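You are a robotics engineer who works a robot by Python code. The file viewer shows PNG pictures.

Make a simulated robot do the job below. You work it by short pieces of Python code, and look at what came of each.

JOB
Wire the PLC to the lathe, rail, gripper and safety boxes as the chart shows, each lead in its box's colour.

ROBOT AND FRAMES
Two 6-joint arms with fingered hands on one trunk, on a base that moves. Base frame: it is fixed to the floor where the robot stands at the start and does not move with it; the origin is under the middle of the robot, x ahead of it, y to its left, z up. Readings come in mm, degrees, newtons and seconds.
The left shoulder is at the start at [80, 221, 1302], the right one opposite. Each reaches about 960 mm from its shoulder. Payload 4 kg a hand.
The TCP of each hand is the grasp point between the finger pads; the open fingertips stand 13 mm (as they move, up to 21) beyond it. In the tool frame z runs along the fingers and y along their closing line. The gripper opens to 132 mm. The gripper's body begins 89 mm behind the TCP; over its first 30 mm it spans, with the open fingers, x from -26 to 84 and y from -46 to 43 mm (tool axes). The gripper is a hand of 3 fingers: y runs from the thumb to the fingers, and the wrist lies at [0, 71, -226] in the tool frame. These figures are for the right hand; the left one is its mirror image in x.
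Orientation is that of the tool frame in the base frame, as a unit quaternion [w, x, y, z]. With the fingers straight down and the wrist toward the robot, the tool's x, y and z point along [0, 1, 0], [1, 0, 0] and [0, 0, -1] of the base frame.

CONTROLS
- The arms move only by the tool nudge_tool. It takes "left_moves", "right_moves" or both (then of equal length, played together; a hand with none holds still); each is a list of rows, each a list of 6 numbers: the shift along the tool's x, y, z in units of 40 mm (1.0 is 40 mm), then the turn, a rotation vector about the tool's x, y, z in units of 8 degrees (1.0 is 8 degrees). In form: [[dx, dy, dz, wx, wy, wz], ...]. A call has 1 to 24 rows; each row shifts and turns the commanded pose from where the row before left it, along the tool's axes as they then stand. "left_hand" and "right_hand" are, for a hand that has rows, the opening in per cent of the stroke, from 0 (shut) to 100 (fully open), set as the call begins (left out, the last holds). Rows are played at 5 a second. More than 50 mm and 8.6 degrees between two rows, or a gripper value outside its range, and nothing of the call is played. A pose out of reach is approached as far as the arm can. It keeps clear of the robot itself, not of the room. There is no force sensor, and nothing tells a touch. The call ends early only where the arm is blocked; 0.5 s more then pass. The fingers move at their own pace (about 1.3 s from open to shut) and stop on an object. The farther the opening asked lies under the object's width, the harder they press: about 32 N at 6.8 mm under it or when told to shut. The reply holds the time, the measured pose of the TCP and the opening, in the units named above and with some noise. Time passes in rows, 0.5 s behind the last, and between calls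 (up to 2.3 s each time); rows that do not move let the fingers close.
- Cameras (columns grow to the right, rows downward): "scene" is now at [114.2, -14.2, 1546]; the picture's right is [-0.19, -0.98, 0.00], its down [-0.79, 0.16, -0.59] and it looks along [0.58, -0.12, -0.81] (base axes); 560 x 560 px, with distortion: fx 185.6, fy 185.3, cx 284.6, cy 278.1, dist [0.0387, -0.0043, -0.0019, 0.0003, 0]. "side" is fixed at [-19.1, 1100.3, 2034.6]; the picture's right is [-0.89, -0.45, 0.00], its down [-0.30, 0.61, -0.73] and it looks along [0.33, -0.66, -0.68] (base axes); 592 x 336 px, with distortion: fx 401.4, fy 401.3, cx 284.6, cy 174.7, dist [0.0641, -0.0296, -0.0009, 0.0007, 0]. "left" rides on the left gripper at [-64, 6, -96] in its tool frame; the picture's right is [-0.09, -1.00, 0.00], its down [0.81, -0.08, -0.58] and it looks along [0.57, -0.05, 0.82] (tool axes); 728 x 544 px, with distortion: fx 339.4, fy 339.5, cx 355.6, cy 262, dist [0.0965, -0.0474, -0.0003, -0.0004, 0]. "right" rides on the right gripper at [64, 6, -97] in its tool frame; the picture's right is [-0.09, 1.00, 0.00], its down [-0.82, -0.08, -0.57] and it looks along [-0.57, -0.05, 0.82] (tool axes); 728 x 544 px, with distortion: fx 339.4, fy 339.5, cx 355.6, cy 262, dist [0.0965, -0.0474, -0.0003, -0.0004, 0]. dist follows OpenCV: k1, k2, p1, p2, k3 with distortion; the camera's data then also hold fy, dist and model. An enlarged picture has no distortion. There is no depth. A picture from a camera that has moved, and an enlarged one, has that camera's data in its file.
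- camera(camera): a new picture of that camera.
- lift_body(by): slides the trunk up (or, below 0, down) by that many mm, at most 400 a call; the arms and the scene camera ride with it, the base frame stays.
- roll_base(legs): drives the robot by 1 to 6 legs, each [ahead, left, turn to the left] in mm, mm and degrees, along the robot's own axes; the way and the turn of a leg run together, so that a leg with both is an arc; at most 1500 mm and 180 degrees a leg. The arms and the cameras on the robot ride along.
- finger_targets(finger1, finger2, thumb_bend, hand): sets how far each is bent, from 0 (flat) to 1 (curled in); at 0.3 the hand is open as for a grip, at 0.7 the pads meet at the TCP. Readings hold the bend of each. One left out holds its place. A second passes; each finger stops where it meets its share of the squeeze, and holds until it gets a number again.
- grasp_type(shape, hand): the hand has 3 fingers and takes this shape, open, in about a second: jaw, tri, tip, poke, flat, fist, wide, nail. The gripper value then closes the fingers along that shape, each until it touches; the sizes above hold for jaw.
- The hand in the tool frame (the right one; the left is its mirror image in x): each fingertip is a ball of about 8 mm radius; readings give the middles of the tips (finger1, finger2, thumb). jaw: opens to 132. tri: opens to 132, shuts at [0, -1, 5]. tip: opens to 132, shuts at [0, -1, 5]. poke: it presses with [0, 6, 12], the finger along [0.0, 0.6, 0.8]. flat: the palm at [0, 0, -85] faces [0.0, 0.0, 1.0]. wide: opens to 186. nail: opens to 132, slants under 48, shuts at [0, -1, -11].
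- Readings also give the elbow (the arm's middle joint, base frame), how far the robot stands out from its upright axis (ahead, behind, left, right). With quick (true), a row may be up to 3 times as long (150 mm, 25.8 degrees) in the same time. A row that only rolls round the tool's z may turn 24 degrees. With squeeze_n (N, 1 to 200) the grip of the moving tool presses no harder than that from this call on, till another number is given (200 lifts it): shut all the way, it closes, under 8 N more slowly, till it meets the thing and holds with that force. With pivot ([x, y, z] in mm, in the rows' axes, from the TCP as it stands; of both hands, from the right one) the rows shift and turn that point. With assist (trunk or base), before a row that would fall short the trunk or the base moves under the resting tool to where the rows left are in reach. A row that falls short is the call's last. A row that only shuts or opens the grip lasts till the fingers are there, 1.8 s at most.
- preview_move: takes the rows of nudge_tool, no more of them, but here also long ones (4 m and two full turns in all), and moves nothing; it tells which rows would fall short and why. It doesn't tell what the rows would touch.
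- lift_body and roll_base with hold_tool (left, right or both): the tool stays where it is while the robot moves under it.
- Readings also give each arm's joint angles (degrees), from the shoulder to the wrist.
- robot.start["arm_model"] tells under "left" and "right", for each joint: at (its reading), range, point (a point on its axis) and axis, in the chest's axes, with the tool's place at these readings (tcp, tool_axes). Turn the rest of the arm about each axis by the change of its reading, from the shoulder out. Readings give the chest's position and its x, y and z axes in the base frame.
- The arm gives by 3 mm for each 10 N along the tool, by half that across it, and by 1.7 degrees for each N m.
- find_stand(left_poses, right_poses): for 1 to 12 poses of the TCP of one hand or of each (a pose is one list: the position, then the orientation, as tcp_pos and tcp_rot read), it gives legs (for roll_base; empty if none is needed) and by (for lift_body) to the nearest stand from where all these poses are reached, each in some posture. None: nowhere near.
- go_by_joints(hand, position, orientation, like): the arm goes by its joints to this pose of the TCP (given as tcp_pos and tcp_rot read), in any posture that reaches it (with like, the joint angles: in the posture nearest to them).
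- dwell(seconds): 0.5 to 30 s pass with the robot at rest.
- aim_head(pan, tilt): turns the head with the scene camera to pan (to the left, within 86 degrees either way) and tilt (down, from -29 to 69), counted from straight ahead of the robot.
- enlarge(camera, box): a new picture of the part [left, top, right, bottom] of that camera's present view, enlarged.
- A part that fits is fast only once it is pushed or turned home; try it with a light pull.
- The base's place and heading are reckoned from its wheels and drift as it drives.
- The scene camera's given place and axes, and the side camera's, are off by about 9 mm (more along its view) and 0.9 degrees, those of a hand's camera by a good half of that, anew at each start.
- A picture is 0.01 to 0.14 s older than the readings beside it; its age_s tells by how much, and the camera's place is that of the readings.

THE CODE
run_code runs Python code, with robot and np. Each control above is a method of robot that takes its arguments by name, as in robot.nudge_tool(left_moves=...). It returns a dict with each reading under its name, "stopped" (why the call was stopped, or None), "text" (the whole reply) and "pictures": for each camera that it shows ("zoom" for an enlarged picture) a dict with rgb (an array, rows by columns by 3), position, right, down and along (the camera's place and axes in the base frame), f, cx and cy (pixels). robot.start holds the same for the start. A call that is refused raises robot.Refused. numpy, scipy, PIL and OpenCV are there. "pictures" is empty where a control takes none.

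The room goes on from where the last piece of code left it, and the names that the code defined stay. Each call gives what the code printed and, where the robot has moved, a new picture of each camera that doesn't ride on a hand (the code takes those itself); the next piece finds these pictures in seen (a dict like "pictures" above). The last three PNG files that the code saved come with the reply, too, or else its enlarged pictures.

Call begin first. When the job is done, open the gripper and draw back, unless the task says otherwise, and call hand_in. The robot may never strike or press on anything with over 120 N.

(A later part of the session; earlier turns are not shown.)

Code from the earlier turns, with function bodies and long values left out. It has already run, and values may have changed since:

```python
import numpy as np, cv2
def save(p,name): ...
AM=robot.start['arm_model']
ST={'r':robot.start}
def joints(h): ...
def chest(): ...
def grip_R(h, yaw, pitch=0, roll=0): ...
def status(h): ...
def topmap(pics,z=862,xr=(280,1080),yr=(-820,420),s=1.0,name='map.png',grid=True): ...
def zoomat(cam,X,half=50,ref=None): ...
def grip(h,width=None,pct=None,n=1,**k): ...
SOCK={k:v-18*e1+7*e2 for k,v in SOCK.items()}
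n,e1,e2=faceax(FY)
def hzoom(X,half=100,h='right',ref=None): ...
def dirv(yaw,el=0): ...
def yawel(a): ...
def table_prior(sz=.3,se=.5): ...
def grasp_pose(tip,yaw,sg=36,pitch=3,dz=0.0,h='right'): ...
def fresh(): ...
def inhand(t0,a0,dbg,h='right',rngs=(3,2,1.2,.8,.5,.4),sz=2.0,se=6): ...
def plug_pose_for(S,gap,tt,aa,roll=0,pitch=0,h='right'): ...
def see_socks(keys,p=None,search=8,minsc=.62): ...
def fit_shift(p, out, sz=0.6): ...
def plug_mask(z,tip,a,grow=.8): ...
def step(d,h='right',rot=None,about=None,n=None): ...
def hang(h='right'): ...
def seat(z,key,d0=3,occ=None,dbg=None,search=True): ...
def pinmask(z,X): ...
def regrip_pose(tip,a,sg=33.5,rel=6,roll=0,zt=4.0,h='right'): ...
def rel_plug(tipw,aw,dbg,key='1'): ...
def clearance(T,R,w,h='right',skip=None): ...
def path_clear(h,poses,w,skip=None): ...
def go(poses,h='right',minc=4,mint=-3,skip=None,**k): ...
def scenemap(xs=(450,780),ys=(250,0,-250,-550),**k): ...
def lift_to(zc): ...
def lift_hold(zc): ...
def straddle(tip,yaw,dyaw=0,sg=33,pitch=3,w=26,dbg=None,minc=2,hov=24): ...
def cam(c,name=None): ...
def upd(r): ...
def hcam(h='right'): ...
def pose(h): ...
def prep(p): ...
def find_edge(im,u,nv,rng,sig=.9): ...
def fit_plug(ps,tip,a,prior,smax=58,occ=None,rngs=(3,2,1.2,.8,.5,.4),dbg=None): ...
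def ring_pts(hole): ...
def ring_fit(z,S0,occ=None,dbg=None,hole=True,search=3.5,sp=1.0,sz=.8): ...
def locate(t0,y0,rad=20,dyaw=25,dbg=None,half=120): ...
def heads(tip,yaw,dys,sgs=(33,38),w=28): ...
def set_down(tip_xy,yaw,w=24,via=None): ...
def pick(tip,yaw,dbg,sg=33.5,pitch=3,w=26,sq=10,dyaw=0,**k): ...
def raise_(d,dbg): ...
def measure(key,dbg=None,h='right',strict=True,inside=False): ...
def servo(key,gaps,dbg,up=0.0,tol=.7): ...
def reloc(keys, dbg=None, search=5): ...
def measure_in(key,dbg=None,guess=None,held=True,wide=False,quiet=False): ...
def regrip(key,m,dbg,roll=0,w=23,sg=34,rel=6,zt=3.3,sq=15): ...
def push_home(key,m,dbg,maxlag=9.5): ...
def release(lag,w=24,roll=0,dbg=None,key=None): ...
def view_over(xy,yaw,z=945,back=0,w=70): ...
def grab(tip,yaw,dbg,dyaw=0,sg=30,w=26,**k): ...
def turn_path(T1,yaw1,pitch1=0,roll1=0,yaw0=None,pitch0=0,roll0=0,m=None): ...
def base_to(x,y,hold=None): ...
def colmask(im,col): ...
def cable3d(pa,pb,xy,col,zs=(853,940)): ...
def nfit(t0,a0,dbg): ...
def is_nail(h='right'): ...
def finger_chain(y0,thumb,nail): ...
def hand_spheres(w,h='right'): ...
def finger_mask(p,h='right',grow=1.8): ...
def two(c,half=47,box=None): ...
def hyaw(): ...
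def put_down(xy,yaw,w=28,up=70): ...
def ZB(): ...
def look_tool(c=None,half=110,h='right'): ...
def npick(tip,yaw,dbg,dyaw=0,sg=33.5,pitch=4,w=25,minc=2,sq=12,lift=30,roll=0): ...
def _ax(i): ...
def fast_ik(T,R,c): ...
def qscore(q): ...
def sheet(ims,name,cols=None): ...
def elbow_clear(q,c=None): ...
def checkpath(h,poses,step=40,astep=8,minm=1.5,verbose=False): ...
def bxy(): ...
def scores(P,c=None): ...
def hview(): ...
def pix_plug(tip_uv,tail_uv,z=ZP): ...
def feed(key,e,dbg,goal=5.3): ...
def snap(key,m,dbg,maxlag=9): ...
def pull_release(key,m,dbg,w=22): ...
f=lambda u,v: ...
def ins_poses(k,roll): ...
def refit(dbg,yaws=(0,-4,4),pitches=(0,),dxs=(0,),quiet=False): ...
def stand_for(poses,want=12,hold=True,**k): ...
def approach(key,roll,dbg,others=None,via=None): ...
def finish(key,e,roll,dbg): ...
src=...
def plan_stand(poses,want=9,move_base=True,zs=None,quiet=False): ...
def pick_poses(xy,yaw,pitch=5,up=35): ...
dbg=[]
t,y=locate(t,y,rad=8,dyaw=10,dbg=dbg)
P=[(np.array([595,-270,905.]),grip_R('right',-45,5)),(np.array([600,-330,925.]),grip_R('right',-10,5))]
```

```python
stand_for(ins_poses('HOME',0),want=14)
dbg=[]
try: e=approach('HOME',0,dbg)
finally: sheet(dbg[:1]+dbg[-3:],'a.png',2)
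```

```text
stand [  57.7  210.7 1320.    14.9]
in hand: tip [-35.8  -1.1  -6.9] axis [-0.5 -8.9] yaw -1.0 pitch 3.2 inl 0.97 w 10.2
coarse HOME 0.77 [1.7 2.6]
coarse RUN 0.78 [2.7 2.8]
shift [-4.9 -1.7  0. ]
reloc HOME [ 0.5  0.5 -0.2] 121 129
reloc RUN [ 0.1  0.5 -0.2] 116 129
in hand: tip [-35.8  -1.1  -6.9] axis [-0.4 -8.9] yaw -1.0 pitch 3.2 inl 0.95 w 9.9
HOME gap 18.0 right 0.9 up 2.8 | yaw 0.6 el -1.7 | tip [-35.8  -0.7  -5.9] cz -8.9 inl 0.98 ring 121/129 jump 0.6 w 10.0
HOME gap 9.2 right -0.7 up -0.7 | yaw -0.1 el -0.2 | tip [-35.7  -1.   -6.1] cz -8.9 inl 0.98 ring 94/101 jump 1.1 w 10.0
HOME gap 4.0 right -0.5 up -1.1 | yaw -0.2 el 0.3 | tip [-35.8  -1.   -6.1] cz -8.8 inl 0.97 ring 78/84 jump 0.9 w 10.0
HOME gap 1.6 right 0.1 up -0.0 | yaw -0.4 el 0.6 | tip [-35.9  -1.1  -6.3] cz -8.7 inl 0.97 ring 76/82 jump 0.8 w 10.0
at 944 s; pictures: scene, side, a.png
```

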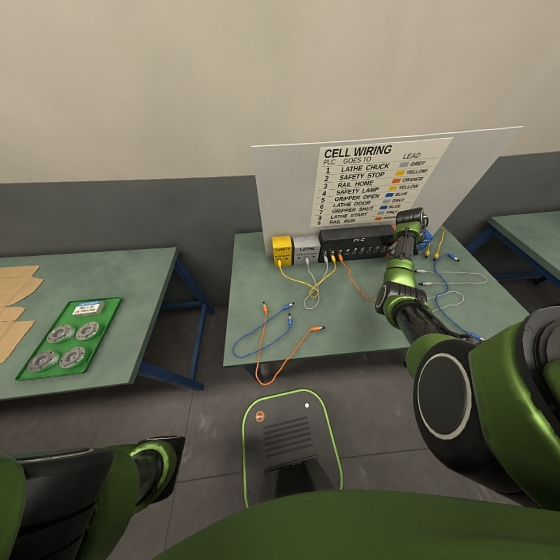

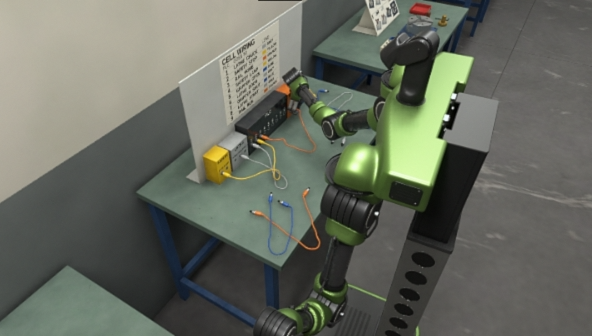

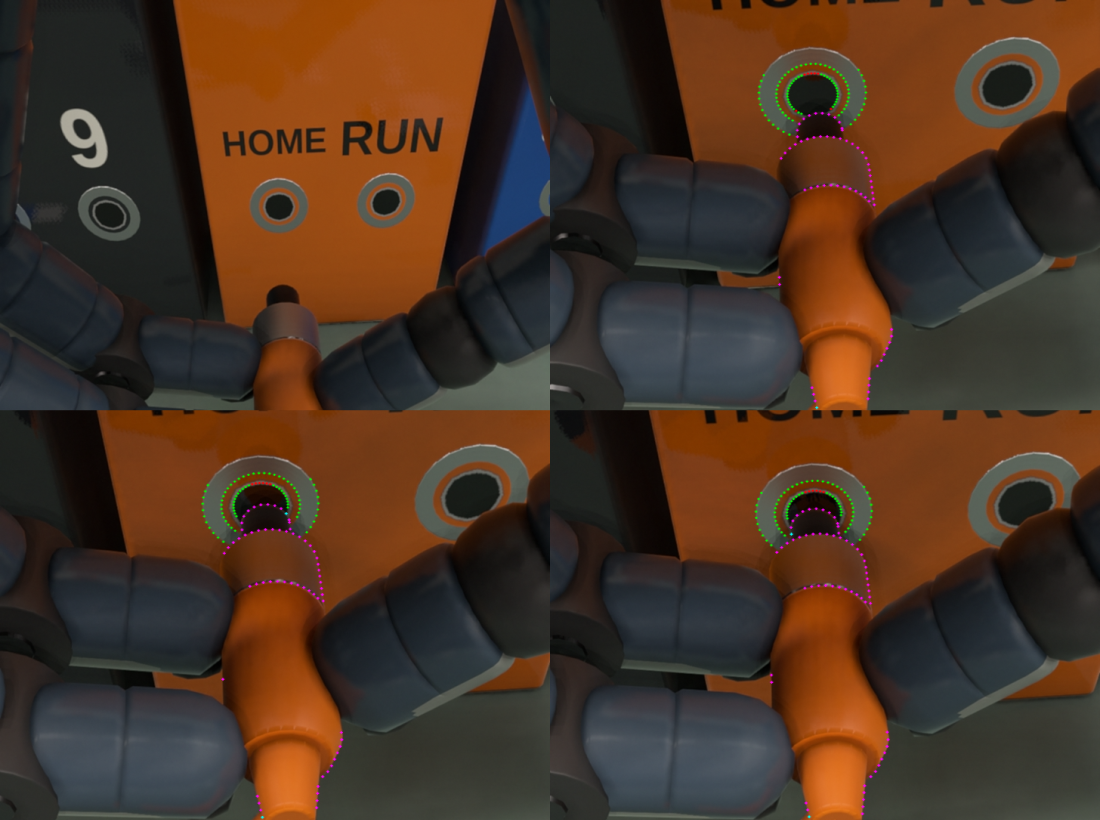

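```python
print('elbow',elbow_clear(joints('right')),ST['r']['right_elbow'])
s=open('lib28.py').read().replace("s=min(s,qscore(fast_ik(T,R,cc)))","q=fast_ik(T,R,cc); s=min(s,qscore(q)); s=s if q is None else min(s,(z-_L1*np.cos(np.radians(q[1]))-85-ZT-40)*.25)")
open('lib28.py','w').write(s); exec(s)
dbg=[]
try:
    m=finish('HOME',e,0,dbg)
finally: sheet(dbg[-6:],'a.png',3)
```

```text
elbow 138.80907915561988 [379.0, -164.5, 1077.6]
HOME depth 1.9 yaw -1.2 el 1.4 | tip [-36.4  -1.7  -6.5] cy -0.5 cz -8.3 inl 1.00 ring 46 | tcp-face 33.9 w 10.0 roll 0.0 pitch 4.3 yaw 0.6
   cmd 4.1 lag 1.0 slip -0.5 rot 1.2
HOME depth 3.5 yaw -0.9 el 0.4 | tip [-35.4  -1.5  -6.8] cy -0.5 cz -9.2 inl 0.98 ring 32 | tcp-face 31.3 w 10.0 roll 0.0 pitch 4.3 yaw 0.7
   cmd 7.1 lag 0.4 slip 0.4 rot 0.5
HOME depth 6.0 yaw -1.6 el 0.2 | tip [-35.3  -1.8  -6.7] cy -0.5 cz -9.2 inl 0.93 ring 20 | tcp-face 28.6 w 10.0 roll 0.1 pitch 4.3 yaw 0.5
   cmd 9.1 lag 0.7 slip 0.6 rot 1.1
right w 22.7 bend [0.69, 0.69, 0.48] tips [[12.2, 19.2, -11.3], [-11.7, 18.7, -11.4], [0.5, -20.1, -11.8]]
HOME depth 5.0 yaw -1.7 el 0.8 | tip [-33.8  -2.3  -7. ] cy -0.9 cz -9.1 inl 0.91 ring 24 | tcp-face 28.2 w 22.7 roll 0.1 pitch 4.3 yaw 0.6
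HOME depth 5.8 yaw -1.7 el 2.0 | tip [-35.9  -0.7  -7.4] cy -0.9 cz -10.7 inl 0.97 ring 29 | tcp-face 28.8 w 22.3 roll -0.7 pitch 7.3 yaw -2.0
right w 10.7 bend [0.73, 0.73, 0.54] tips [[12.8, 11.9, -10.5], [-11.7, 12.0, -12.5], [-0.7, -13.9, -13.8]]
HOME depth 6.4 yaw -3.4 el 2.0 | tip [-36.5  -1.   -7.1] cy -0.0 cz -10.5 inl 0.93 ring 22 | tcp-face 28.9 w 10.6 roll -0.7 pitch 7.3 yaw -2.0
HOME depth 6.6 yaw 0.4 el 1.6 | tip [-37.4  -0.5  -6.8] cy 0.0 cz -9.3 inl 0.98 ring 19 | tcp-face 30.0 w 10.4 roll -0.1 pitch 5.5 yaw 1.3
HOME depth 6.8 yaw 0.8 el 1.5 | tip [-37.4  -0.4  -6.8] cy -0.1 cz -9.4 inl 0.95 ring 17 | tcp-face 29.8 w 10.5 roll -0.1 pitch 5.4 yaw 1.3
   cmd 2.5 lag 2.3 slip 0.0
HOME depth 7.3 yaw 1.0 el 1.1 | tip [-36.5  -0.2  -7.5] cy -0.0 cz -10.3 inl 0.98 ring 16 | tcp-face 28.4 w 10.5 roll -0.1 pitch 5.4 yaw 1.3
   cmd 5.0 lag 3.0 slip 0.9
HOME depth 8.3 yaw 0.9 el 2.3 | tip [-37.4  -0.3  -7. ] cy -0.1 cz -9.0 inl 0.95 ring 10 | tcp-face 28.3 w 10.5 roll -0.1 pitch 5.4 yaw 1.2
   cmd 7.5 lag 6.1 slip 0.0
HOME depth 12.7 yaw 0.8 el 1.4 | tip [-36.9  -0.1  -6.8] cy 0.1 cz -9.4 inl 0.49 ring -9 | tcp-face 23.4 w 10.5 roll -0.0 pitch 5.4 yaw 1.1
   cmd 10.0 lag 3.8 slip 0.0
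HOME depth 13.6 yaw 1.1 el 4.1 | tip [-37.6   0.1  -7.5] cy 0.1 cz -8.3 inl 0.64 ring -9 | tcp-face 23.1 w 10.4 roll -0.1 pitch 5.3 yaw 1.0
   cmd 12.5 lag 6.0 slip 0.0
HOME depth 14.5 yaw 1.4 el 3.7 | tip [-36.9   0.4  -7.9] cy 0.2 cz -8.7 inl 0.73 ring -8 | tcp-face 21.5 w 10.4 roll -0.0 pitch 5.1 yaw 1.1
   cmd 15.0 lag 7.0 slip 0.5
HOME depth 14.7 yaw 1.2 el 4.4 | tip [-36.9   0.5  -8.1] cy 0.4 cz -8.6 inl 0.70 ring -9 | tcp-face 21.3 w 10.2 roll 0.0 pitch 5.1 yaw 1.0
   cmd 17.0 lag 8.7 slip 0.6
at 957 s; pictures: scene, side, a.png
```

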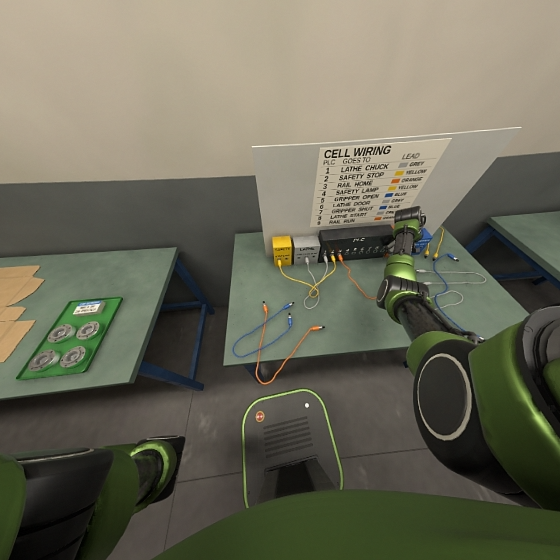

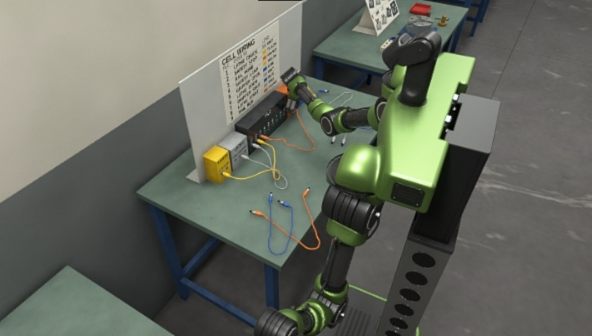

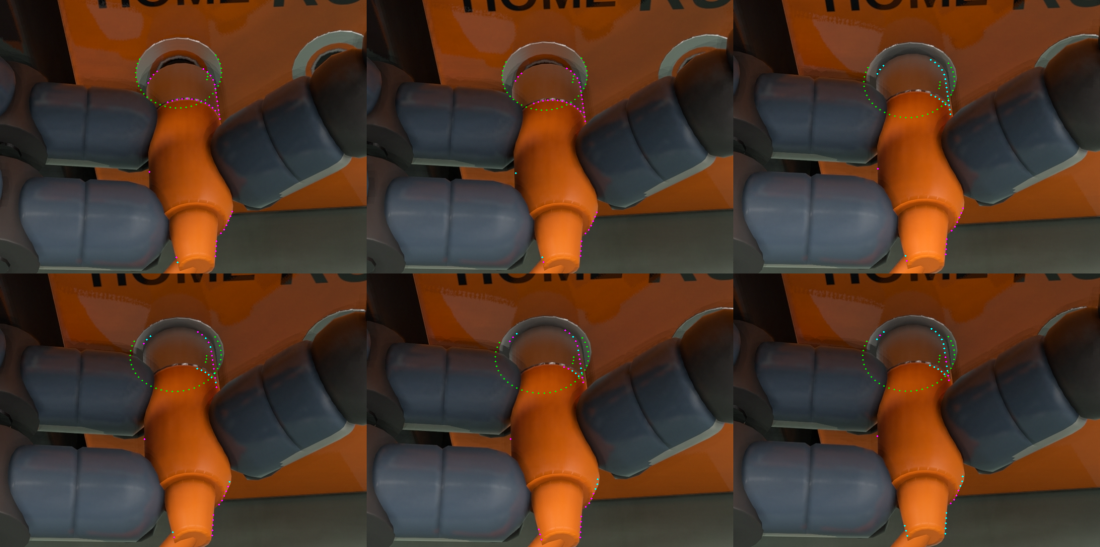

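```python
s=open('lib25.py').read().replace("if m['dep']>10 and m['inl']>.65: home=True","if m['dep']>10.2 and m['inl']>.4: home=True").replace("d=2 if home else 2.5","d=1.5 if home else 2.5"); open('lib25.py','w').write(s); exec(s)
dbg=[]
try: pull_release('HOME',m,dbg)
finally: pass
T,R=pose('right'); go([(T-n*55+[0,0,-5],R)],quiet=True); grip('right',70); fresh()
for k in ('8','9','RUN','OPEN'):
    z=hzoom(SOCK[k],70); S,g,t=ring_fit(z,SOCK[k],finger_mask(z),None,hole=False,search=4,sp=6); print(k,S-SOCK[k],g,t)
sheet(dbg+[hview()],'a.png',2)
```

```text
HOME depth 12.5 yaw -0.3 el 0.9 | tip [-36.6  -0.9  -7. ] cy 0.0 cz -9.9 inl 1.00 ring 10 | tcp-face 23.3 w 10.2 roll -0.1 pitch 5.4 yaw 1.2
   pull: hand back 2.4 of 10.7
HOME depth 13.2 yaw 0.9 el 3.2 | tip [-37.2   0.3  -7.8] cy 0.4 cz -9.1 inl 0.75 ring -8 | tcp-face 23.1 w 10.2 roll 0.0 pitch 5.3 yaw 1.1
right w 21.7 bend [0.69, 0.69, 0.48] tips [[11.6, 19.0, -11.5], [-11.7, 17.7, -10.7], [-0.1, -19.0, -13.2]]
right w 70.0 bend [0.49, 0.49, 0.48] tips [[12.2, 43.5, 3.5], [-12.1, 42.9, 3.8], [0.1, -43.8, 3.3]]
8 [ 0.3  4.  -0.1] 0 0
9 [ 1.8  1.3 -0.3] 81 81
RUN [ 0.9  1.2 -0.5] 81 81
OPEN [ 0.4  3.6 -0.1] 0 9
at 965 s; pictures: scene, side, a.png
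```

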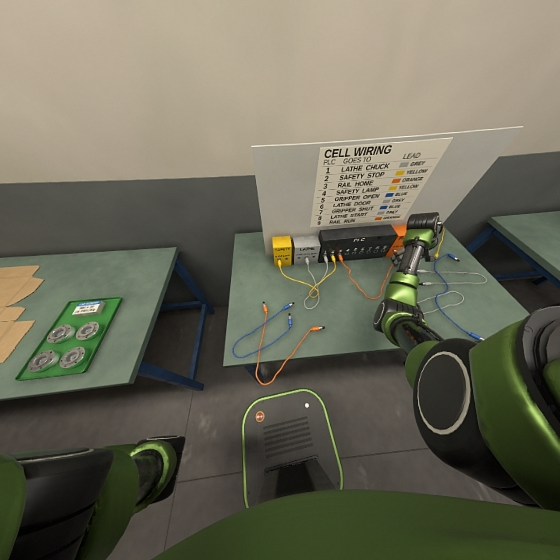

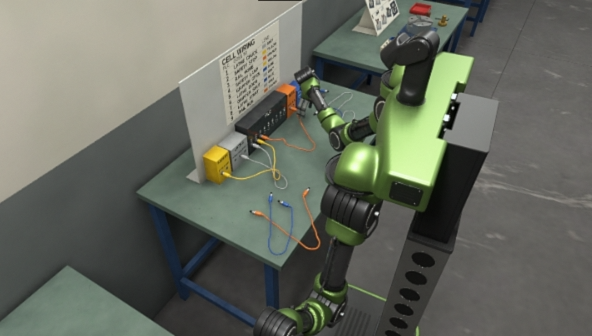

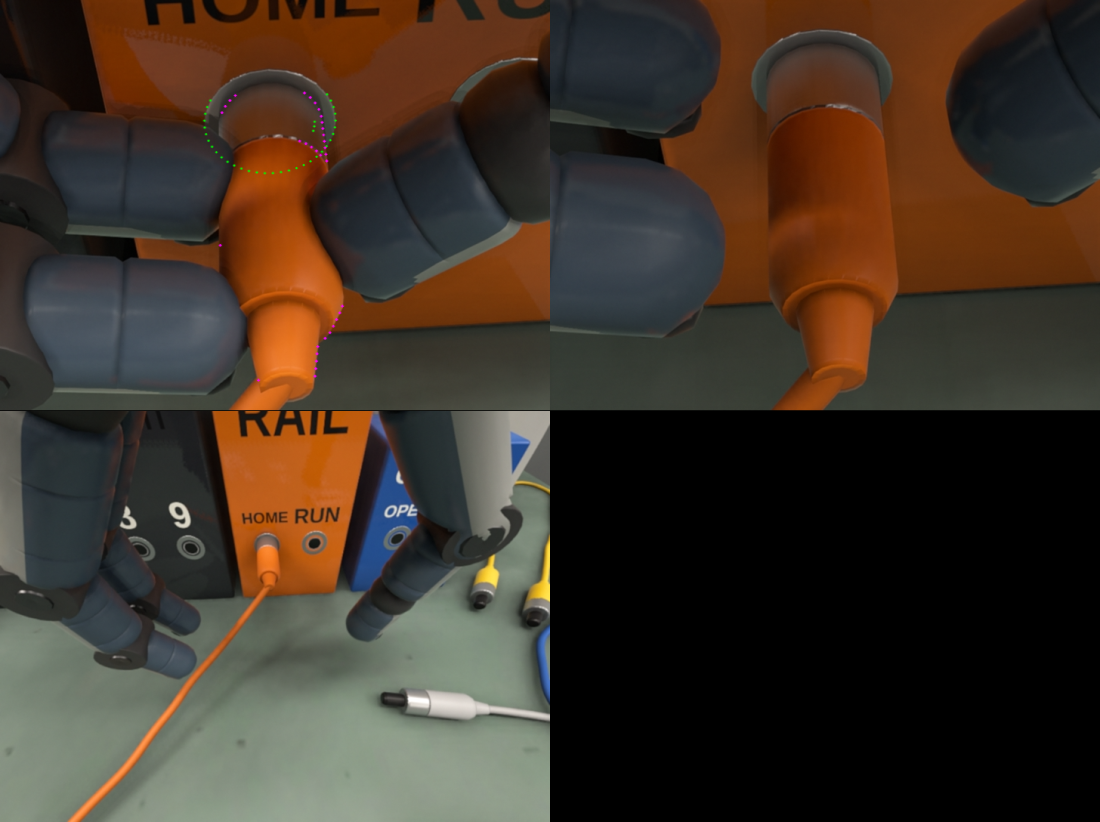

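```python
lift_to(1570); fresh()
go((np.array([640,-150,1200.]),grip_R('right',10,25)),quiet=True)
base_to(-130,-250); fresh(); status('right')
go((np.array([430,-250,1180.]),grip_R('right',40,22)),quiet=True); fresh()
ref=cam('scene'); pics=[zoomat('scene',[x,y,860],40,ref) for x in (380,600,800) for y in (-400,-680)]
topmap(pics,xr=(240,940),yr=(-880,-260),s=1.6,name='map.png');
```

```text
base [-129.9, -248.7, 0.2] None
right p [ 448.3 -609.9 1199.7] q [  13.1   12.4    0.   118.9  -27.8  -92.5 -114.6] w 70.0 stopped None t 976.1
at 980 s; pictures: scene, side, map.png
```

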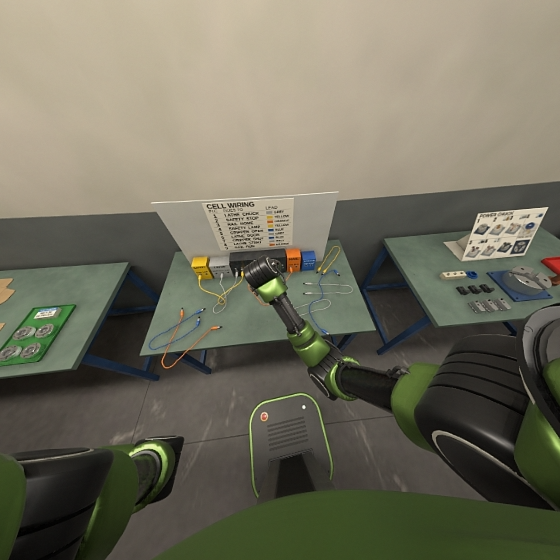

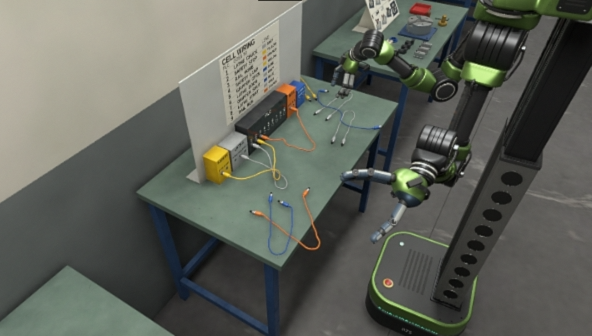

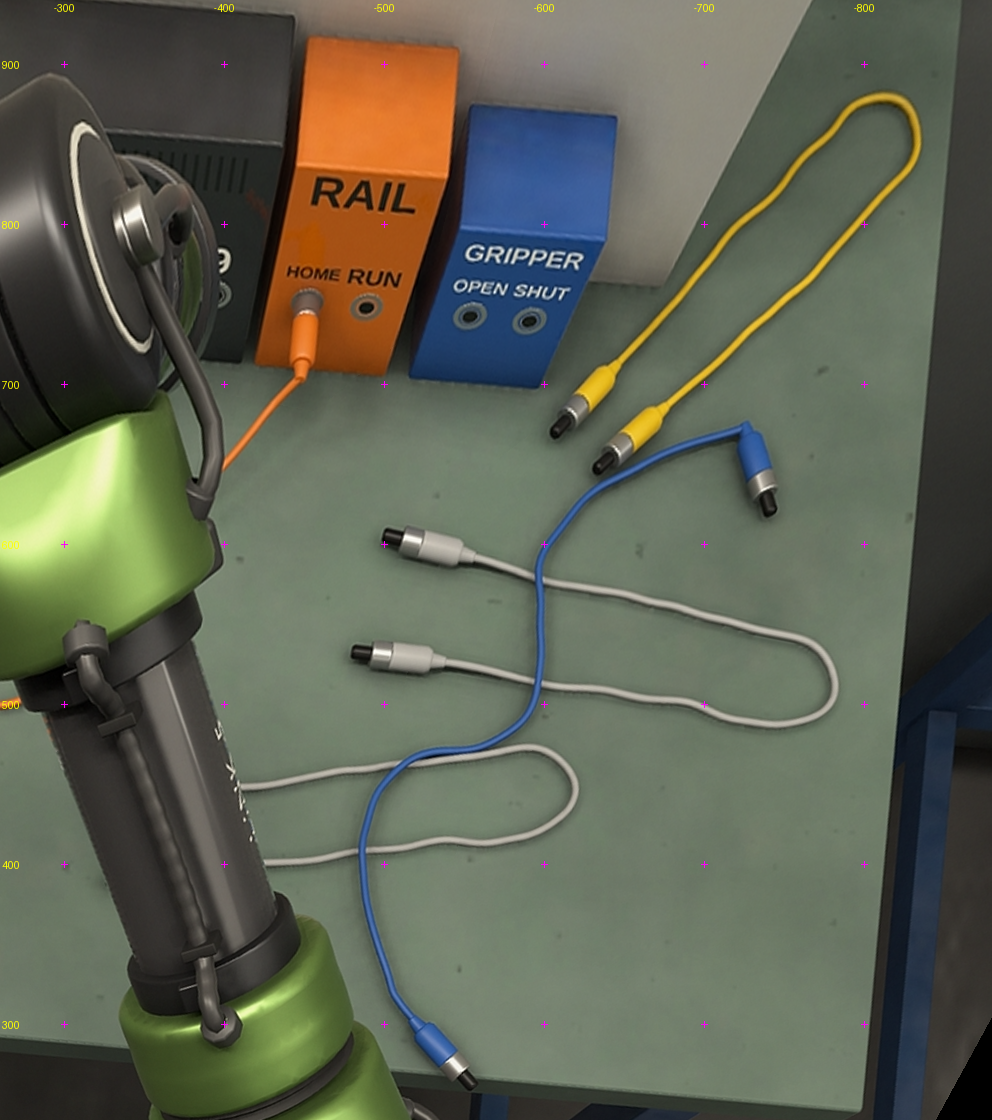

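```python
PP=[]
for yw in (-138,-110,-90,-60,-30):
    PP+=[(np.array([290,-530,890.]),grip_R('right',yw,4))]
st=plan_stand(pick_poses((260,-555),-138)+PP,want=10); scores(pick_poses((260,-555),-138)+PP,st[:3])
```

```text
stand [  40.    90.  1580.     4.3]
[ 286. -532.  849.] (array([  62.,   28.,    0.,   33.,  -13., -100.,  -10.]), np.float64(6.8), 232)
[ 286. -532.  884.] (array([  62.,   23.,    0.,   49.,  -14., -110.,  -13.]), np.float64(5.1), 249)
[ 290. -530.  890.] (array([  62.,   23.,    0.,   50.,  -13., -111.,  -13.]), np.float64(3.7), 253)
[ 290. -530.  890.] (array([  59.,   18.,    0.,   58.,  -28., -105.,  -38.]), np.float64(9.7), 248)
[ 290. -530.  890.] (array([ 57.,  14.,   0.,  64., -35., -97., -54.]), np.float64(17.6), 245)
[ 290. -530.  890.] (array([ 57.,   7.,   0.,  72., -41., -81., -78.]), np.float64(21.5), 241)
[ 290. -530.  890.] (array([  59.,    2.,    0.,   79.,  -38.,  -61., -105.]), np.float64(20.4), 243)
at 980 s; pictures: none, as the robot has not moved
```

```python
def best_stands(poses,N=8,xs=range(-260,91,30),ys=range(-420,301,30),zs=(1540,1560,1580)):
    out=[]
    for x in xs:
        for y in ys:
            if x>80 and y>0: continue
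            for z in zs:
                out.append((min(qscore(fast_ik(T,R,np.array([x,y,z]))) for T,R in poses),x,y,z))
    out.sort(reverse=True); return [(round(o[0],1),)+o[1:] for o in out[:N]]
print(best_stands(pick_poses((260,-555),-138,up=30),12))
print(best_stands(pick_poses((260,-555),-138,up=30),6,ys=range(-420,-100,30)))
```

```text
[(np.float64(16.0), 70, -420, 1580), (np.float64(15.6), 40, -420, 1580), (np.float64(15.3), 70, -420, 1560), (np.float64(14.0), 70, -390, 1580), (np.float64(13.8), 10, -420, 1580), (np.float64(13.2), -170, -420, 1580), (np.float64(12.9), 40, -420, 1560), (np.float64(12.7), 70, -420, 1540), (np.float64(12.5), -20, -420, 1580), (np.float64(12.1), 40, -390, 1580), (np.float64(12.0), -140, -420, 1580), (np.float64(11.7), -200, -390, 1580)]
[(np.float64(16.0), 70, -420, 1580), (np.float64(15.6), 40, -420, 1580), (np.float64(15.3), 70, -420, 1560), (np.float64(14.0), 70, -390, 1580), (np.float64(13.8), 10, -420, 1580), (np.float64(13.2), -170, -420, 1580)]
at 980 s; pictures: none, as the robot has not moved
```

```python
PP=[(np.array([290,-530,884.]),grip_R('right',yw,8)) for yw in (-138,-110,-90,-75,-60,-30)]
print(best_stands(pick_poses((260,-555),-138,up=30)+PP,10,xs=range(-260,91,15),zs=(1560,1580)))
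```

```text
[(np.float64(5.9), -215, -420, 1580), (np.float64(5.2), 40, 90, 1580), (np.float64(5.1), -230, -360, 1580), (np.float64(5.0), -230, -330, 1580), (np.float64(5.0), -245, -420, 1560), (np.float64(4.7), -20, 60, 1580), (np.float64(4.7), 55, 90, 1580), (np.float64(4.6), -245, -390, 1560), (np.float64(4.6), -215, -390, 1580), (np.float64(4.6), 25, 90, 1580)]
at 980 s; pictures: none, as the robot has not moved
```

```python
base_to(-215,-420); lift_to(1580); fresh(); status('right'); print(chest()[0])
go([(np.array([310,-520,1000.]),grip_R('right',25,8)),(np.array([300,-520,900.]),grip_R('right',0,8))],hand=25/1.32,quiet=True); fresh()
a=hview()
P=[(np.array([296,-524,886.]),grip_R('right',yw,8)) for yw in (-30,-60,-85,-110,-138)]; scores(P); go(P,astep=7,quiet=True); fresh()
sheet([a,hview()],'a.png')
```

```text
base [-218.9, -414.4, -0.2] None
right p [ 343.6 -415.9 1195.6] q [ -30.6   14.8    0.   112.8  -36.6  -97.2 -106. ] w 70.0 stopped None t 983.9
[-213.8 -410.5 1578. ]
[ 296. -524.  886.] (array([ -23.,   19.,    0.,   55.,  -29., -103.,  -34.]), np.float64(11.6), 259)
[ 296. -524.  886.] (array([ -20.,   26.,    0.,   45.,  -13., -109.,   -7.]), np.float64(5.7), 257)
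[ 296. -524.  886.] (array([ -16.,   29.,    0.,   39.,    1., -109.,   14.]), np.float64(6.0), 259)
[ 296. -524.  886.] (array([ -13.,   30.,    0.,   38.,   15., -106.,   35.]), np.float64(9.1), 258)
[ 296. -524.  886.] (array([ -9.,  26.,   0.,  44.,  29., -99.,  57.]), np.float64(11.9), 254)
at 993 s; pictures: scene, side, a.png
```

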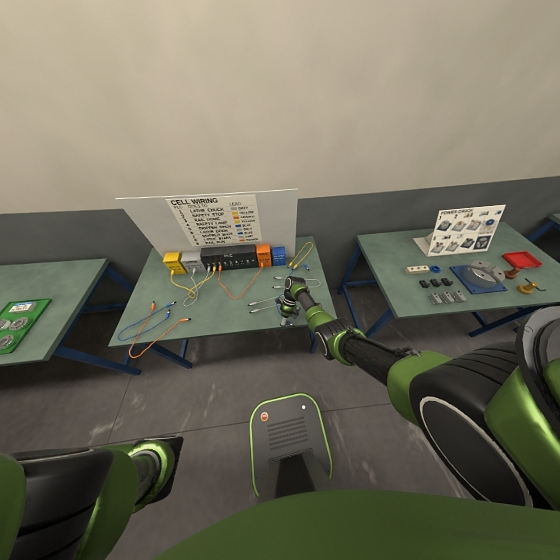

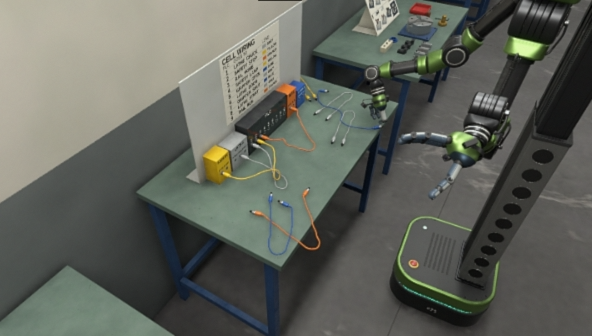

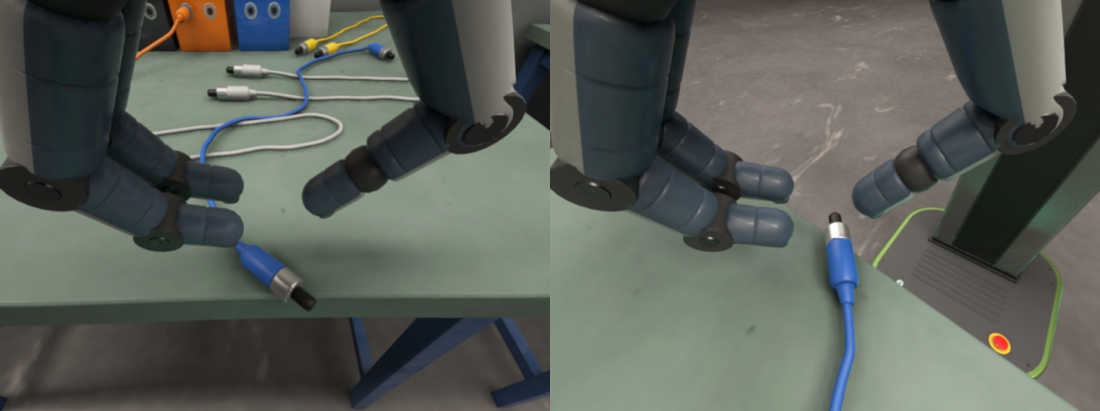

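```python
t,y=pix_plug((377,282),(393,401)); dbg=[]
t,a_,inl=fit_plug(hzoom(t-dirv(y)*25,120),t,dirv(y),table_prior(.5,.7),dbg=dbg); y=yawel(a_)[0]; print(t,y,inl)
try: npick(t,y,dbg,sg=34.5,pitch=4.5,sq=13,w=23)
finally: sheet(dbg,'a.png',2)
```

```text
pix [ 270.5 -536.6  859.5] -138 len 58
[ 271.2 -536.9  858.9] -137.17457263349263 0.9333333333333333
in hand: tip [-35.7  -2.1  -7.3] axis [-0.9 -9.2] yaw -2.0 pitch 3.0 inl 1.00 w 11.1
at 1001 s; pictures: scene, side, a.png
```

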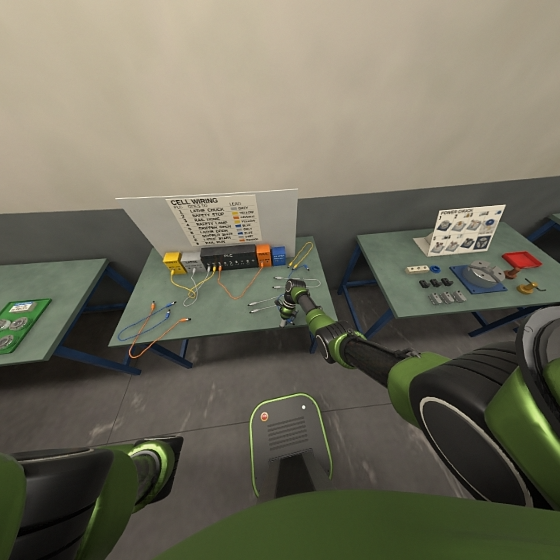

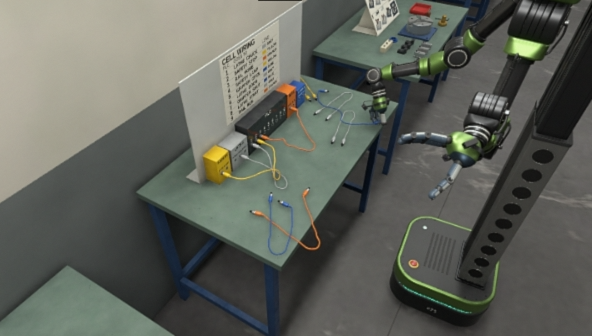

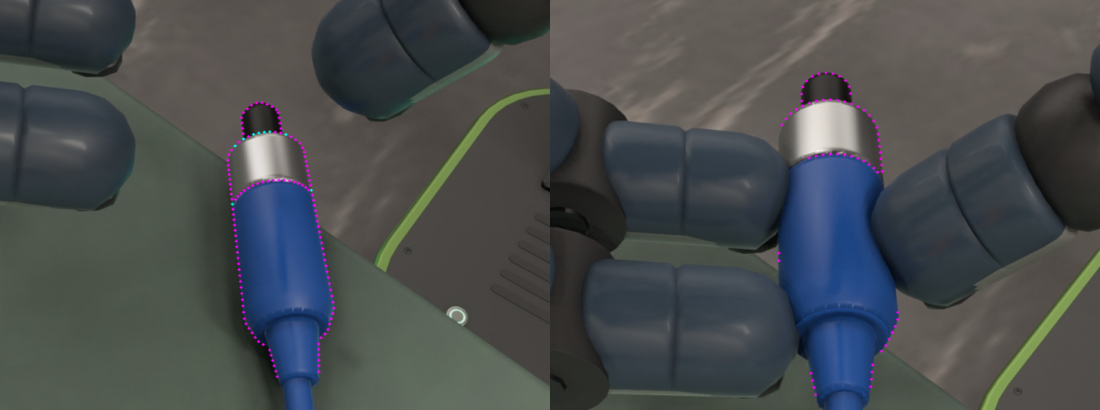

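```python
P=[(np.array([300,-524,886.]),grip_R('right',yw,8)) for yw in (-110,-85,-60,-30)]+[(np.array([335,-535,950.]),grip_R('right',-5,10)),(np.array([430,-590,1100.]),grip_R('right',10,20))]
scores(P); go(P,astep=6,step=16,mint=-5,quiet=True); fresh(); ims=[zoomat('scene',[520,-650,900],45)]
base_to(-90,-415); fresh(); status('right')
P=[(np.array([610,-660,1260.]),grip_R('right',10,32))]; scores(P); go(P,step=14,quiet=True); fresh()
sheet(ims+two([600,-680,900],50)+[hview()],'a.png',2)
```

```text
[ 300. -524.  886.] (array([ -13.,   31.,    0.,   35.,   15., -105.,   34.]), np.float64(7.8), 261)
[ 300. -524.  886.] (array([ -16.,   31.,    0.,   36.,    1., -108.,   14.]), np.float64(7.3), 261)
[ 300. -524.  886.] (array([ -20.,   27.,    0.,   43.,  -13., -108.,   -7.]), np.float64(6.7), 258)
[ 300. -524.  886.] (array([ -23.,   20.,    0.,   54.,  -29., -103.,  -34.]), np.float64(12.3), 259)
[ 335. -535.  950.] (array([-21.,  15.,   0.,  72., -40., -97., -62.]), np.float64(17.6), 298)
[ 430. -590. 1100.] (array([-12.,  18.,   0.,  91., -41., -90., -88.]), np.float64(24.6), 376)
base [-87.5, -411.7, -0.1] None
right p [ 563.4 -589.6 1099.8] q [-11.9  18.4   0.   90.8 -40.6 -90.5 -88.3] w 10.7 stopped None t 1013.2
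[ 610. -660. 1260.] (array([  -3.,   26.,    0.,  104.,  -36.,  -93., -100.]), np.float64(22.4), 333)
at 1017 s; pictures: scene, side, a.png
```

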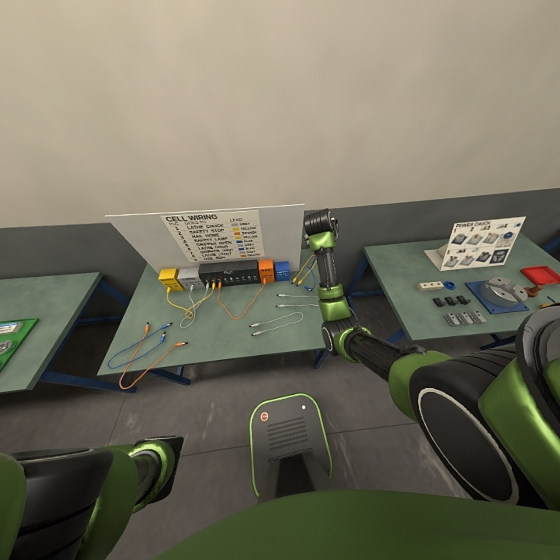

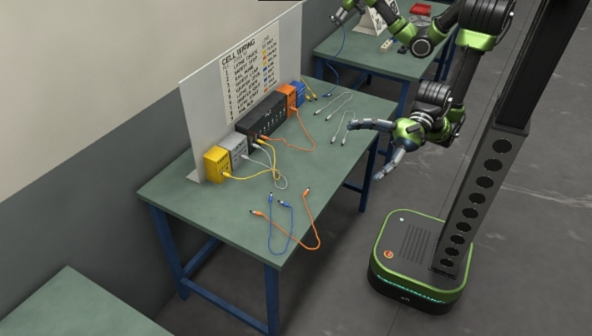

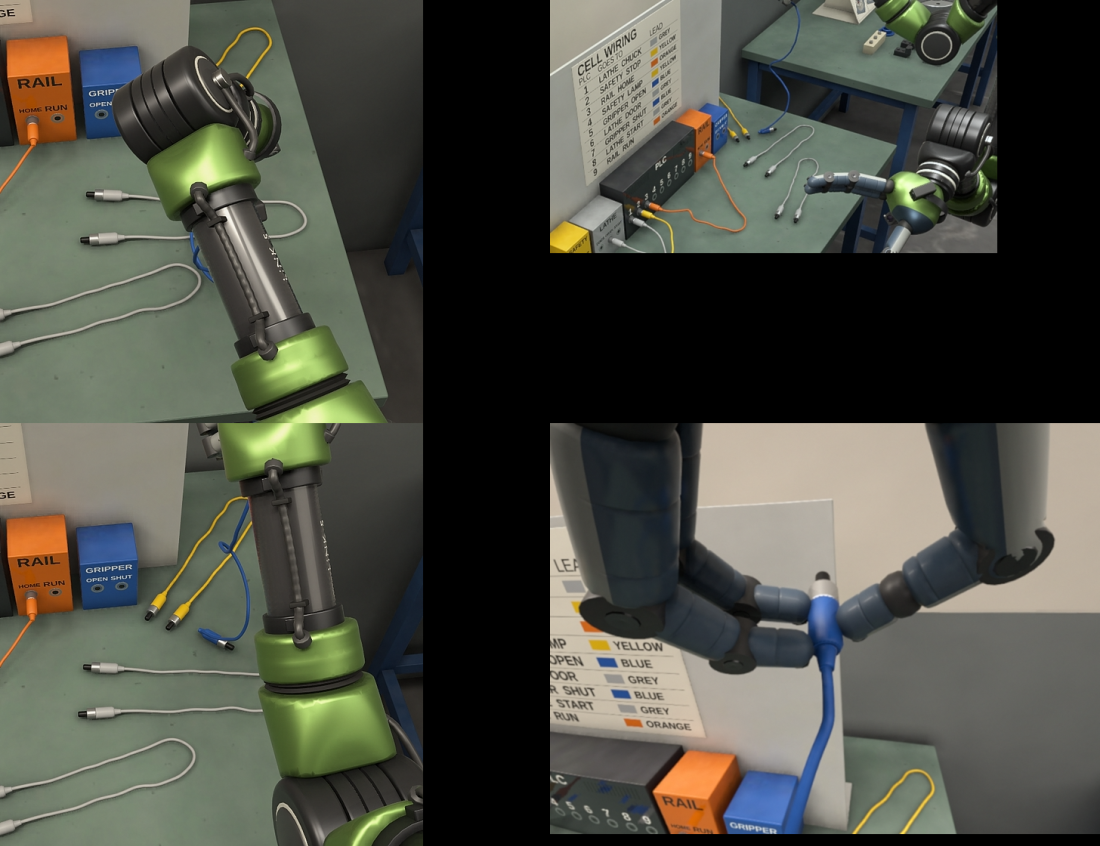

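```python
P=[(np.array([625,-660,1420.]),grip_R('right',10,46))]; scores(P); go(P,step=14,quiet=True); upd(robot.dwell(seconds=1)); refit([],(0,),(0,))
ims=two([600,-660,950],50)
sheet(ims,'a.png',2)
```

```text
[ 625. -660. 1420.] (array([  -2.,   36.,    0.,  113.,  -34.,  -98., -102.]), np.float64(17.1), 365)
in hand: tip [-35.9  -2.6  -7.1] axis [-0.7 -8.5] yaw -2.9 pitch 2.2 inl 1.00 w 10.7
at 1025 s; pictures: scene, side, a.png
```

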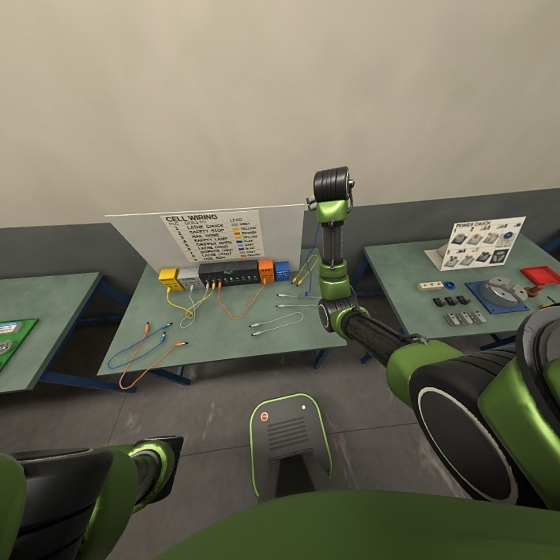

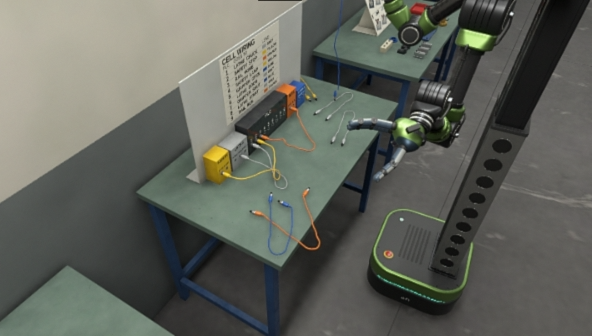

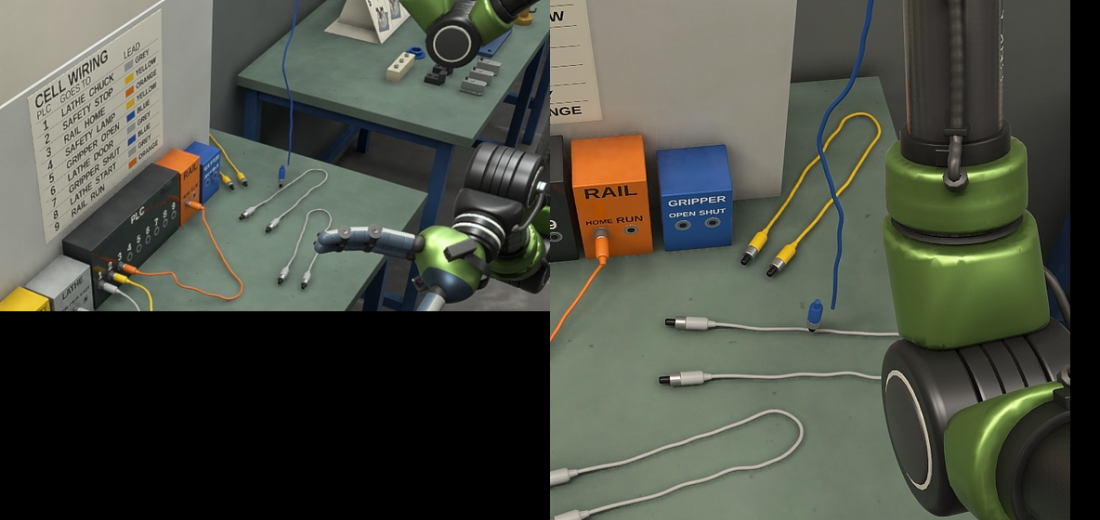

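```python
P=[(np.array([600,-640,1455.]),grip_R('right',10,52))]; scores(P); go(P,step=10,quiet=True); upd(robot.dwell(seconds=1))
base_to(-235,60); upd(robot.dwell(seconds=3)); status('right')
ims=two([430,-170,950],50); sheet(ims,'a.png',2)
```

```text
[ 600. -640. 1455.] (array([  -4.,   35.,    0.,  121.,  -36.,  -99., -101.]), np.float64(15.6), 361)
base [-236.6, 53.9, 0.1] None
right p [ 452.5 -169.2 1455.3] q [  -4.1   35.2    0.   121.7  -35.7  -99.9 -101.6] w 9.9 stopped None t 1037.2
at 1037 s; pictures: scene, side, a.png
```

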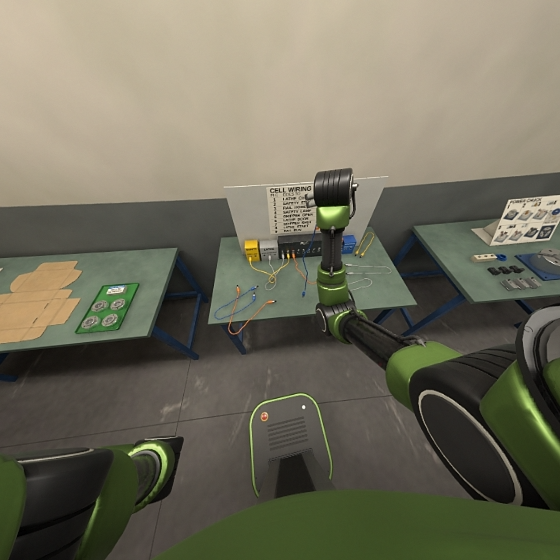

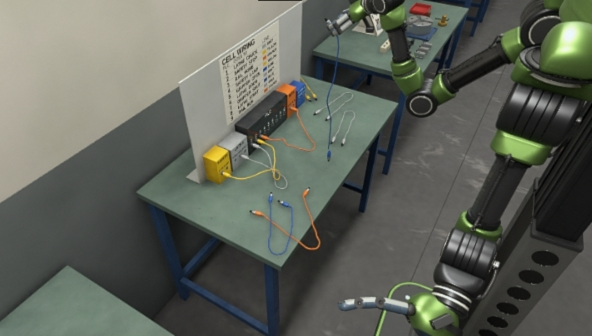

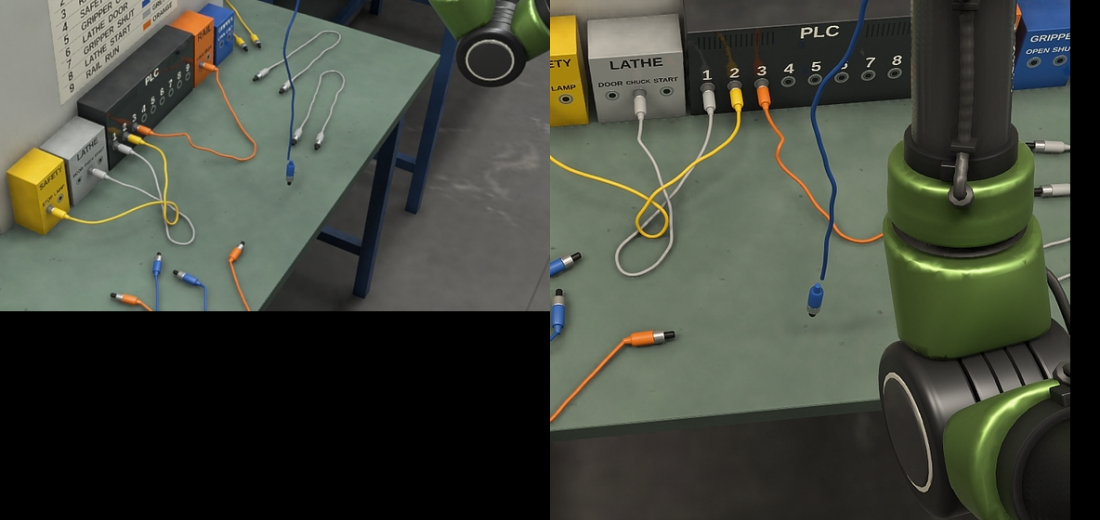

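```python
P=[(np.array([495,-135,1415.]),grip_R('right',10,46)),(np.array([480,-220,1340.]),grip_R('right',5,38)),(np.array([470,-300,1220.]),grip_R('right',0,25))]; scores(P); go(P,step=12,quiet=True); fresh()
ims=two([450,-220,900],45)
base_to(-60,-80,hold='right'); fresh()
P=[(np.array([510,-410,1070.]),grip_R('right',-4,12)),(np.array([590,-495,945.]),grip_R('right',-4,4))]; scores(P); go(P,step=14,quiet=True); fresh()
sheet(ims+two([500,-330,900],50),'a.png',2)
```

```text
[ 495. -135. 1415.] (array([ -9.,  38.,   0., 108., -39., -97., -97.]), np.float64(17.8), 422)
[ 480. -220. 1340.] (array([ -0.,  33.,   0., 106., -37., -96., -99.]), np.float64(18.8), 411)
[ 470. -300. 1220.] (array([  7.,  30.,   0.,  91., -37., -92., -99.]), np.float64(23.5), 408)
base [-58.1, -81.4, 0.3] None
[ 510. -410. 1070.] (array([  5.,  12.,   0.,  96., -40., -94., -95.]), np.float64(20.7), 323)
[ 590. -495.  945.] (array([ 12.,  37.,   0.,  36., -42., -69., -83.]), np.float64(8.3), 308)
at 1061 s; pictures: scene, side, a.png
```

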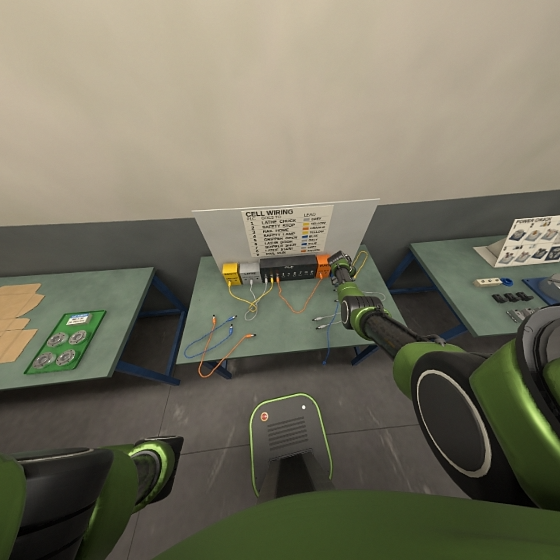

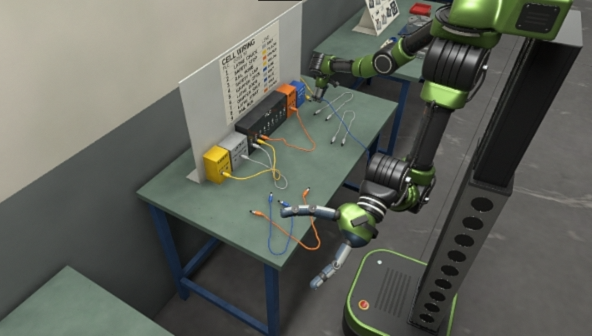

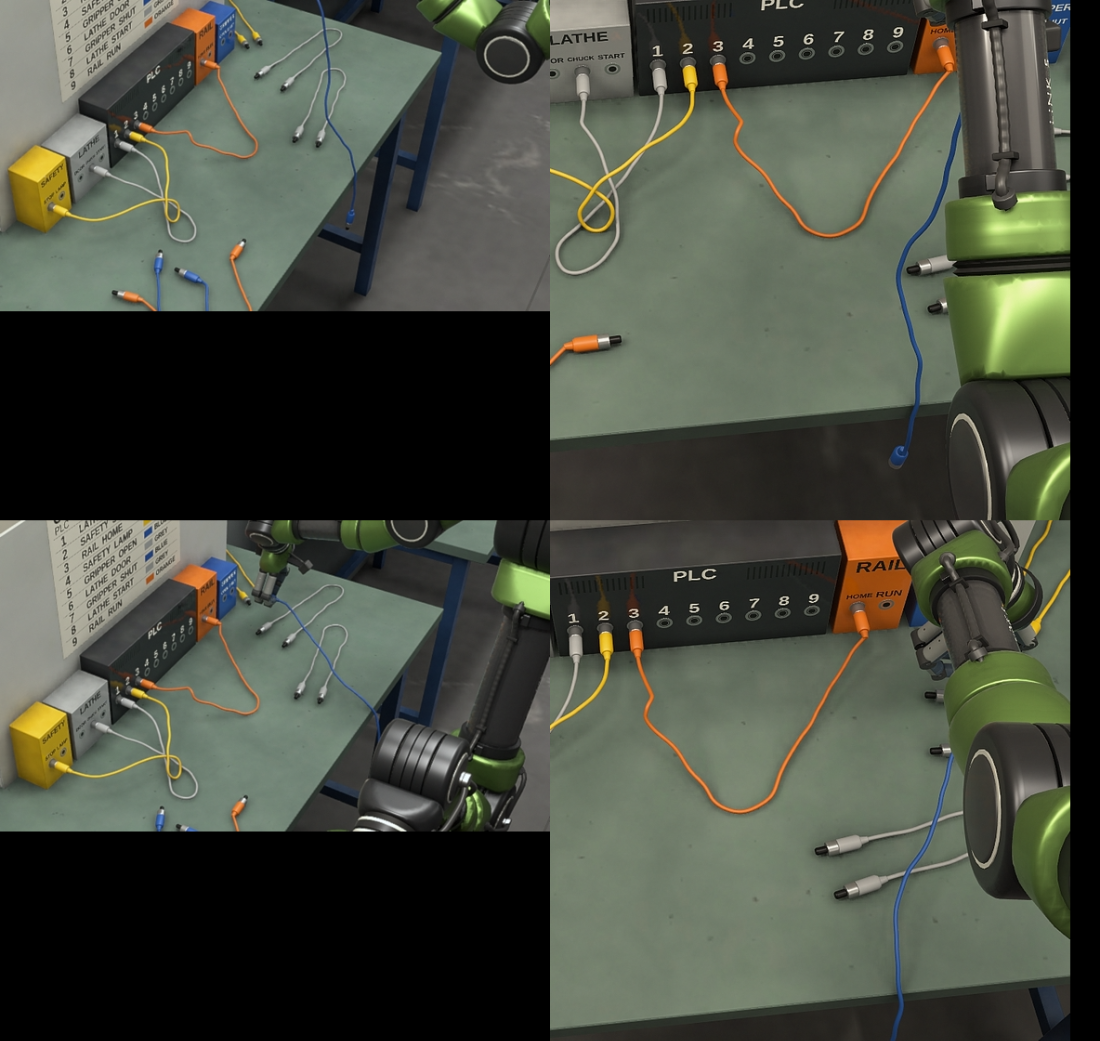

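```python
P=[(np.array([545,-450,1100.]),grip_R('right',0,15))]; scores(P); go(P,step=14,quiet=True)
base_to(-345,-40); fresh(); status('right')
P=[(np.array([265,-390,1280.]),grip_R('right',3,32)),(np.array([290,-380,1460.]),grip_R('right',5,52))]; scores(P); go(P,step=14,quiet=True); upd(robot.dwell(seconds=2)); refit([],(0,),(0,))
sheet(two([330,-350,950],50),'a.png',2)
```

```text
[ 545. -450. 1100.] (array([  10.,   16.,    0.,   95.,  -37.,  -89., -101.]), np.float64(25.8), 321)
base [-342.7, -36.6, -0.1] None
right p [ 261.6 -405.1 1100.4] q [   9.9   15.5    0.    96.1  -37.   -89.1 -100.9] w 9.7 stopped None t 1070.4
[ 265. -390. 1280.] (array([  10.,   19.,    0.,  120.,  -33.,  -98., -108.]), np.float64(16.1), 483)
[ 290. -380. 1460.] (array([  11.,   33.,    0.,  129.,  -28., -103., -107.]), np.float64(10.6), 466)
in hand: tip [-36.5  -2.9  -6.5] axis [-0.8 -7.3] yaw -3.3 pitch 1.3 inl 1.00 w 9.7
at 1080 s; pictures: scene, side, a.png
```

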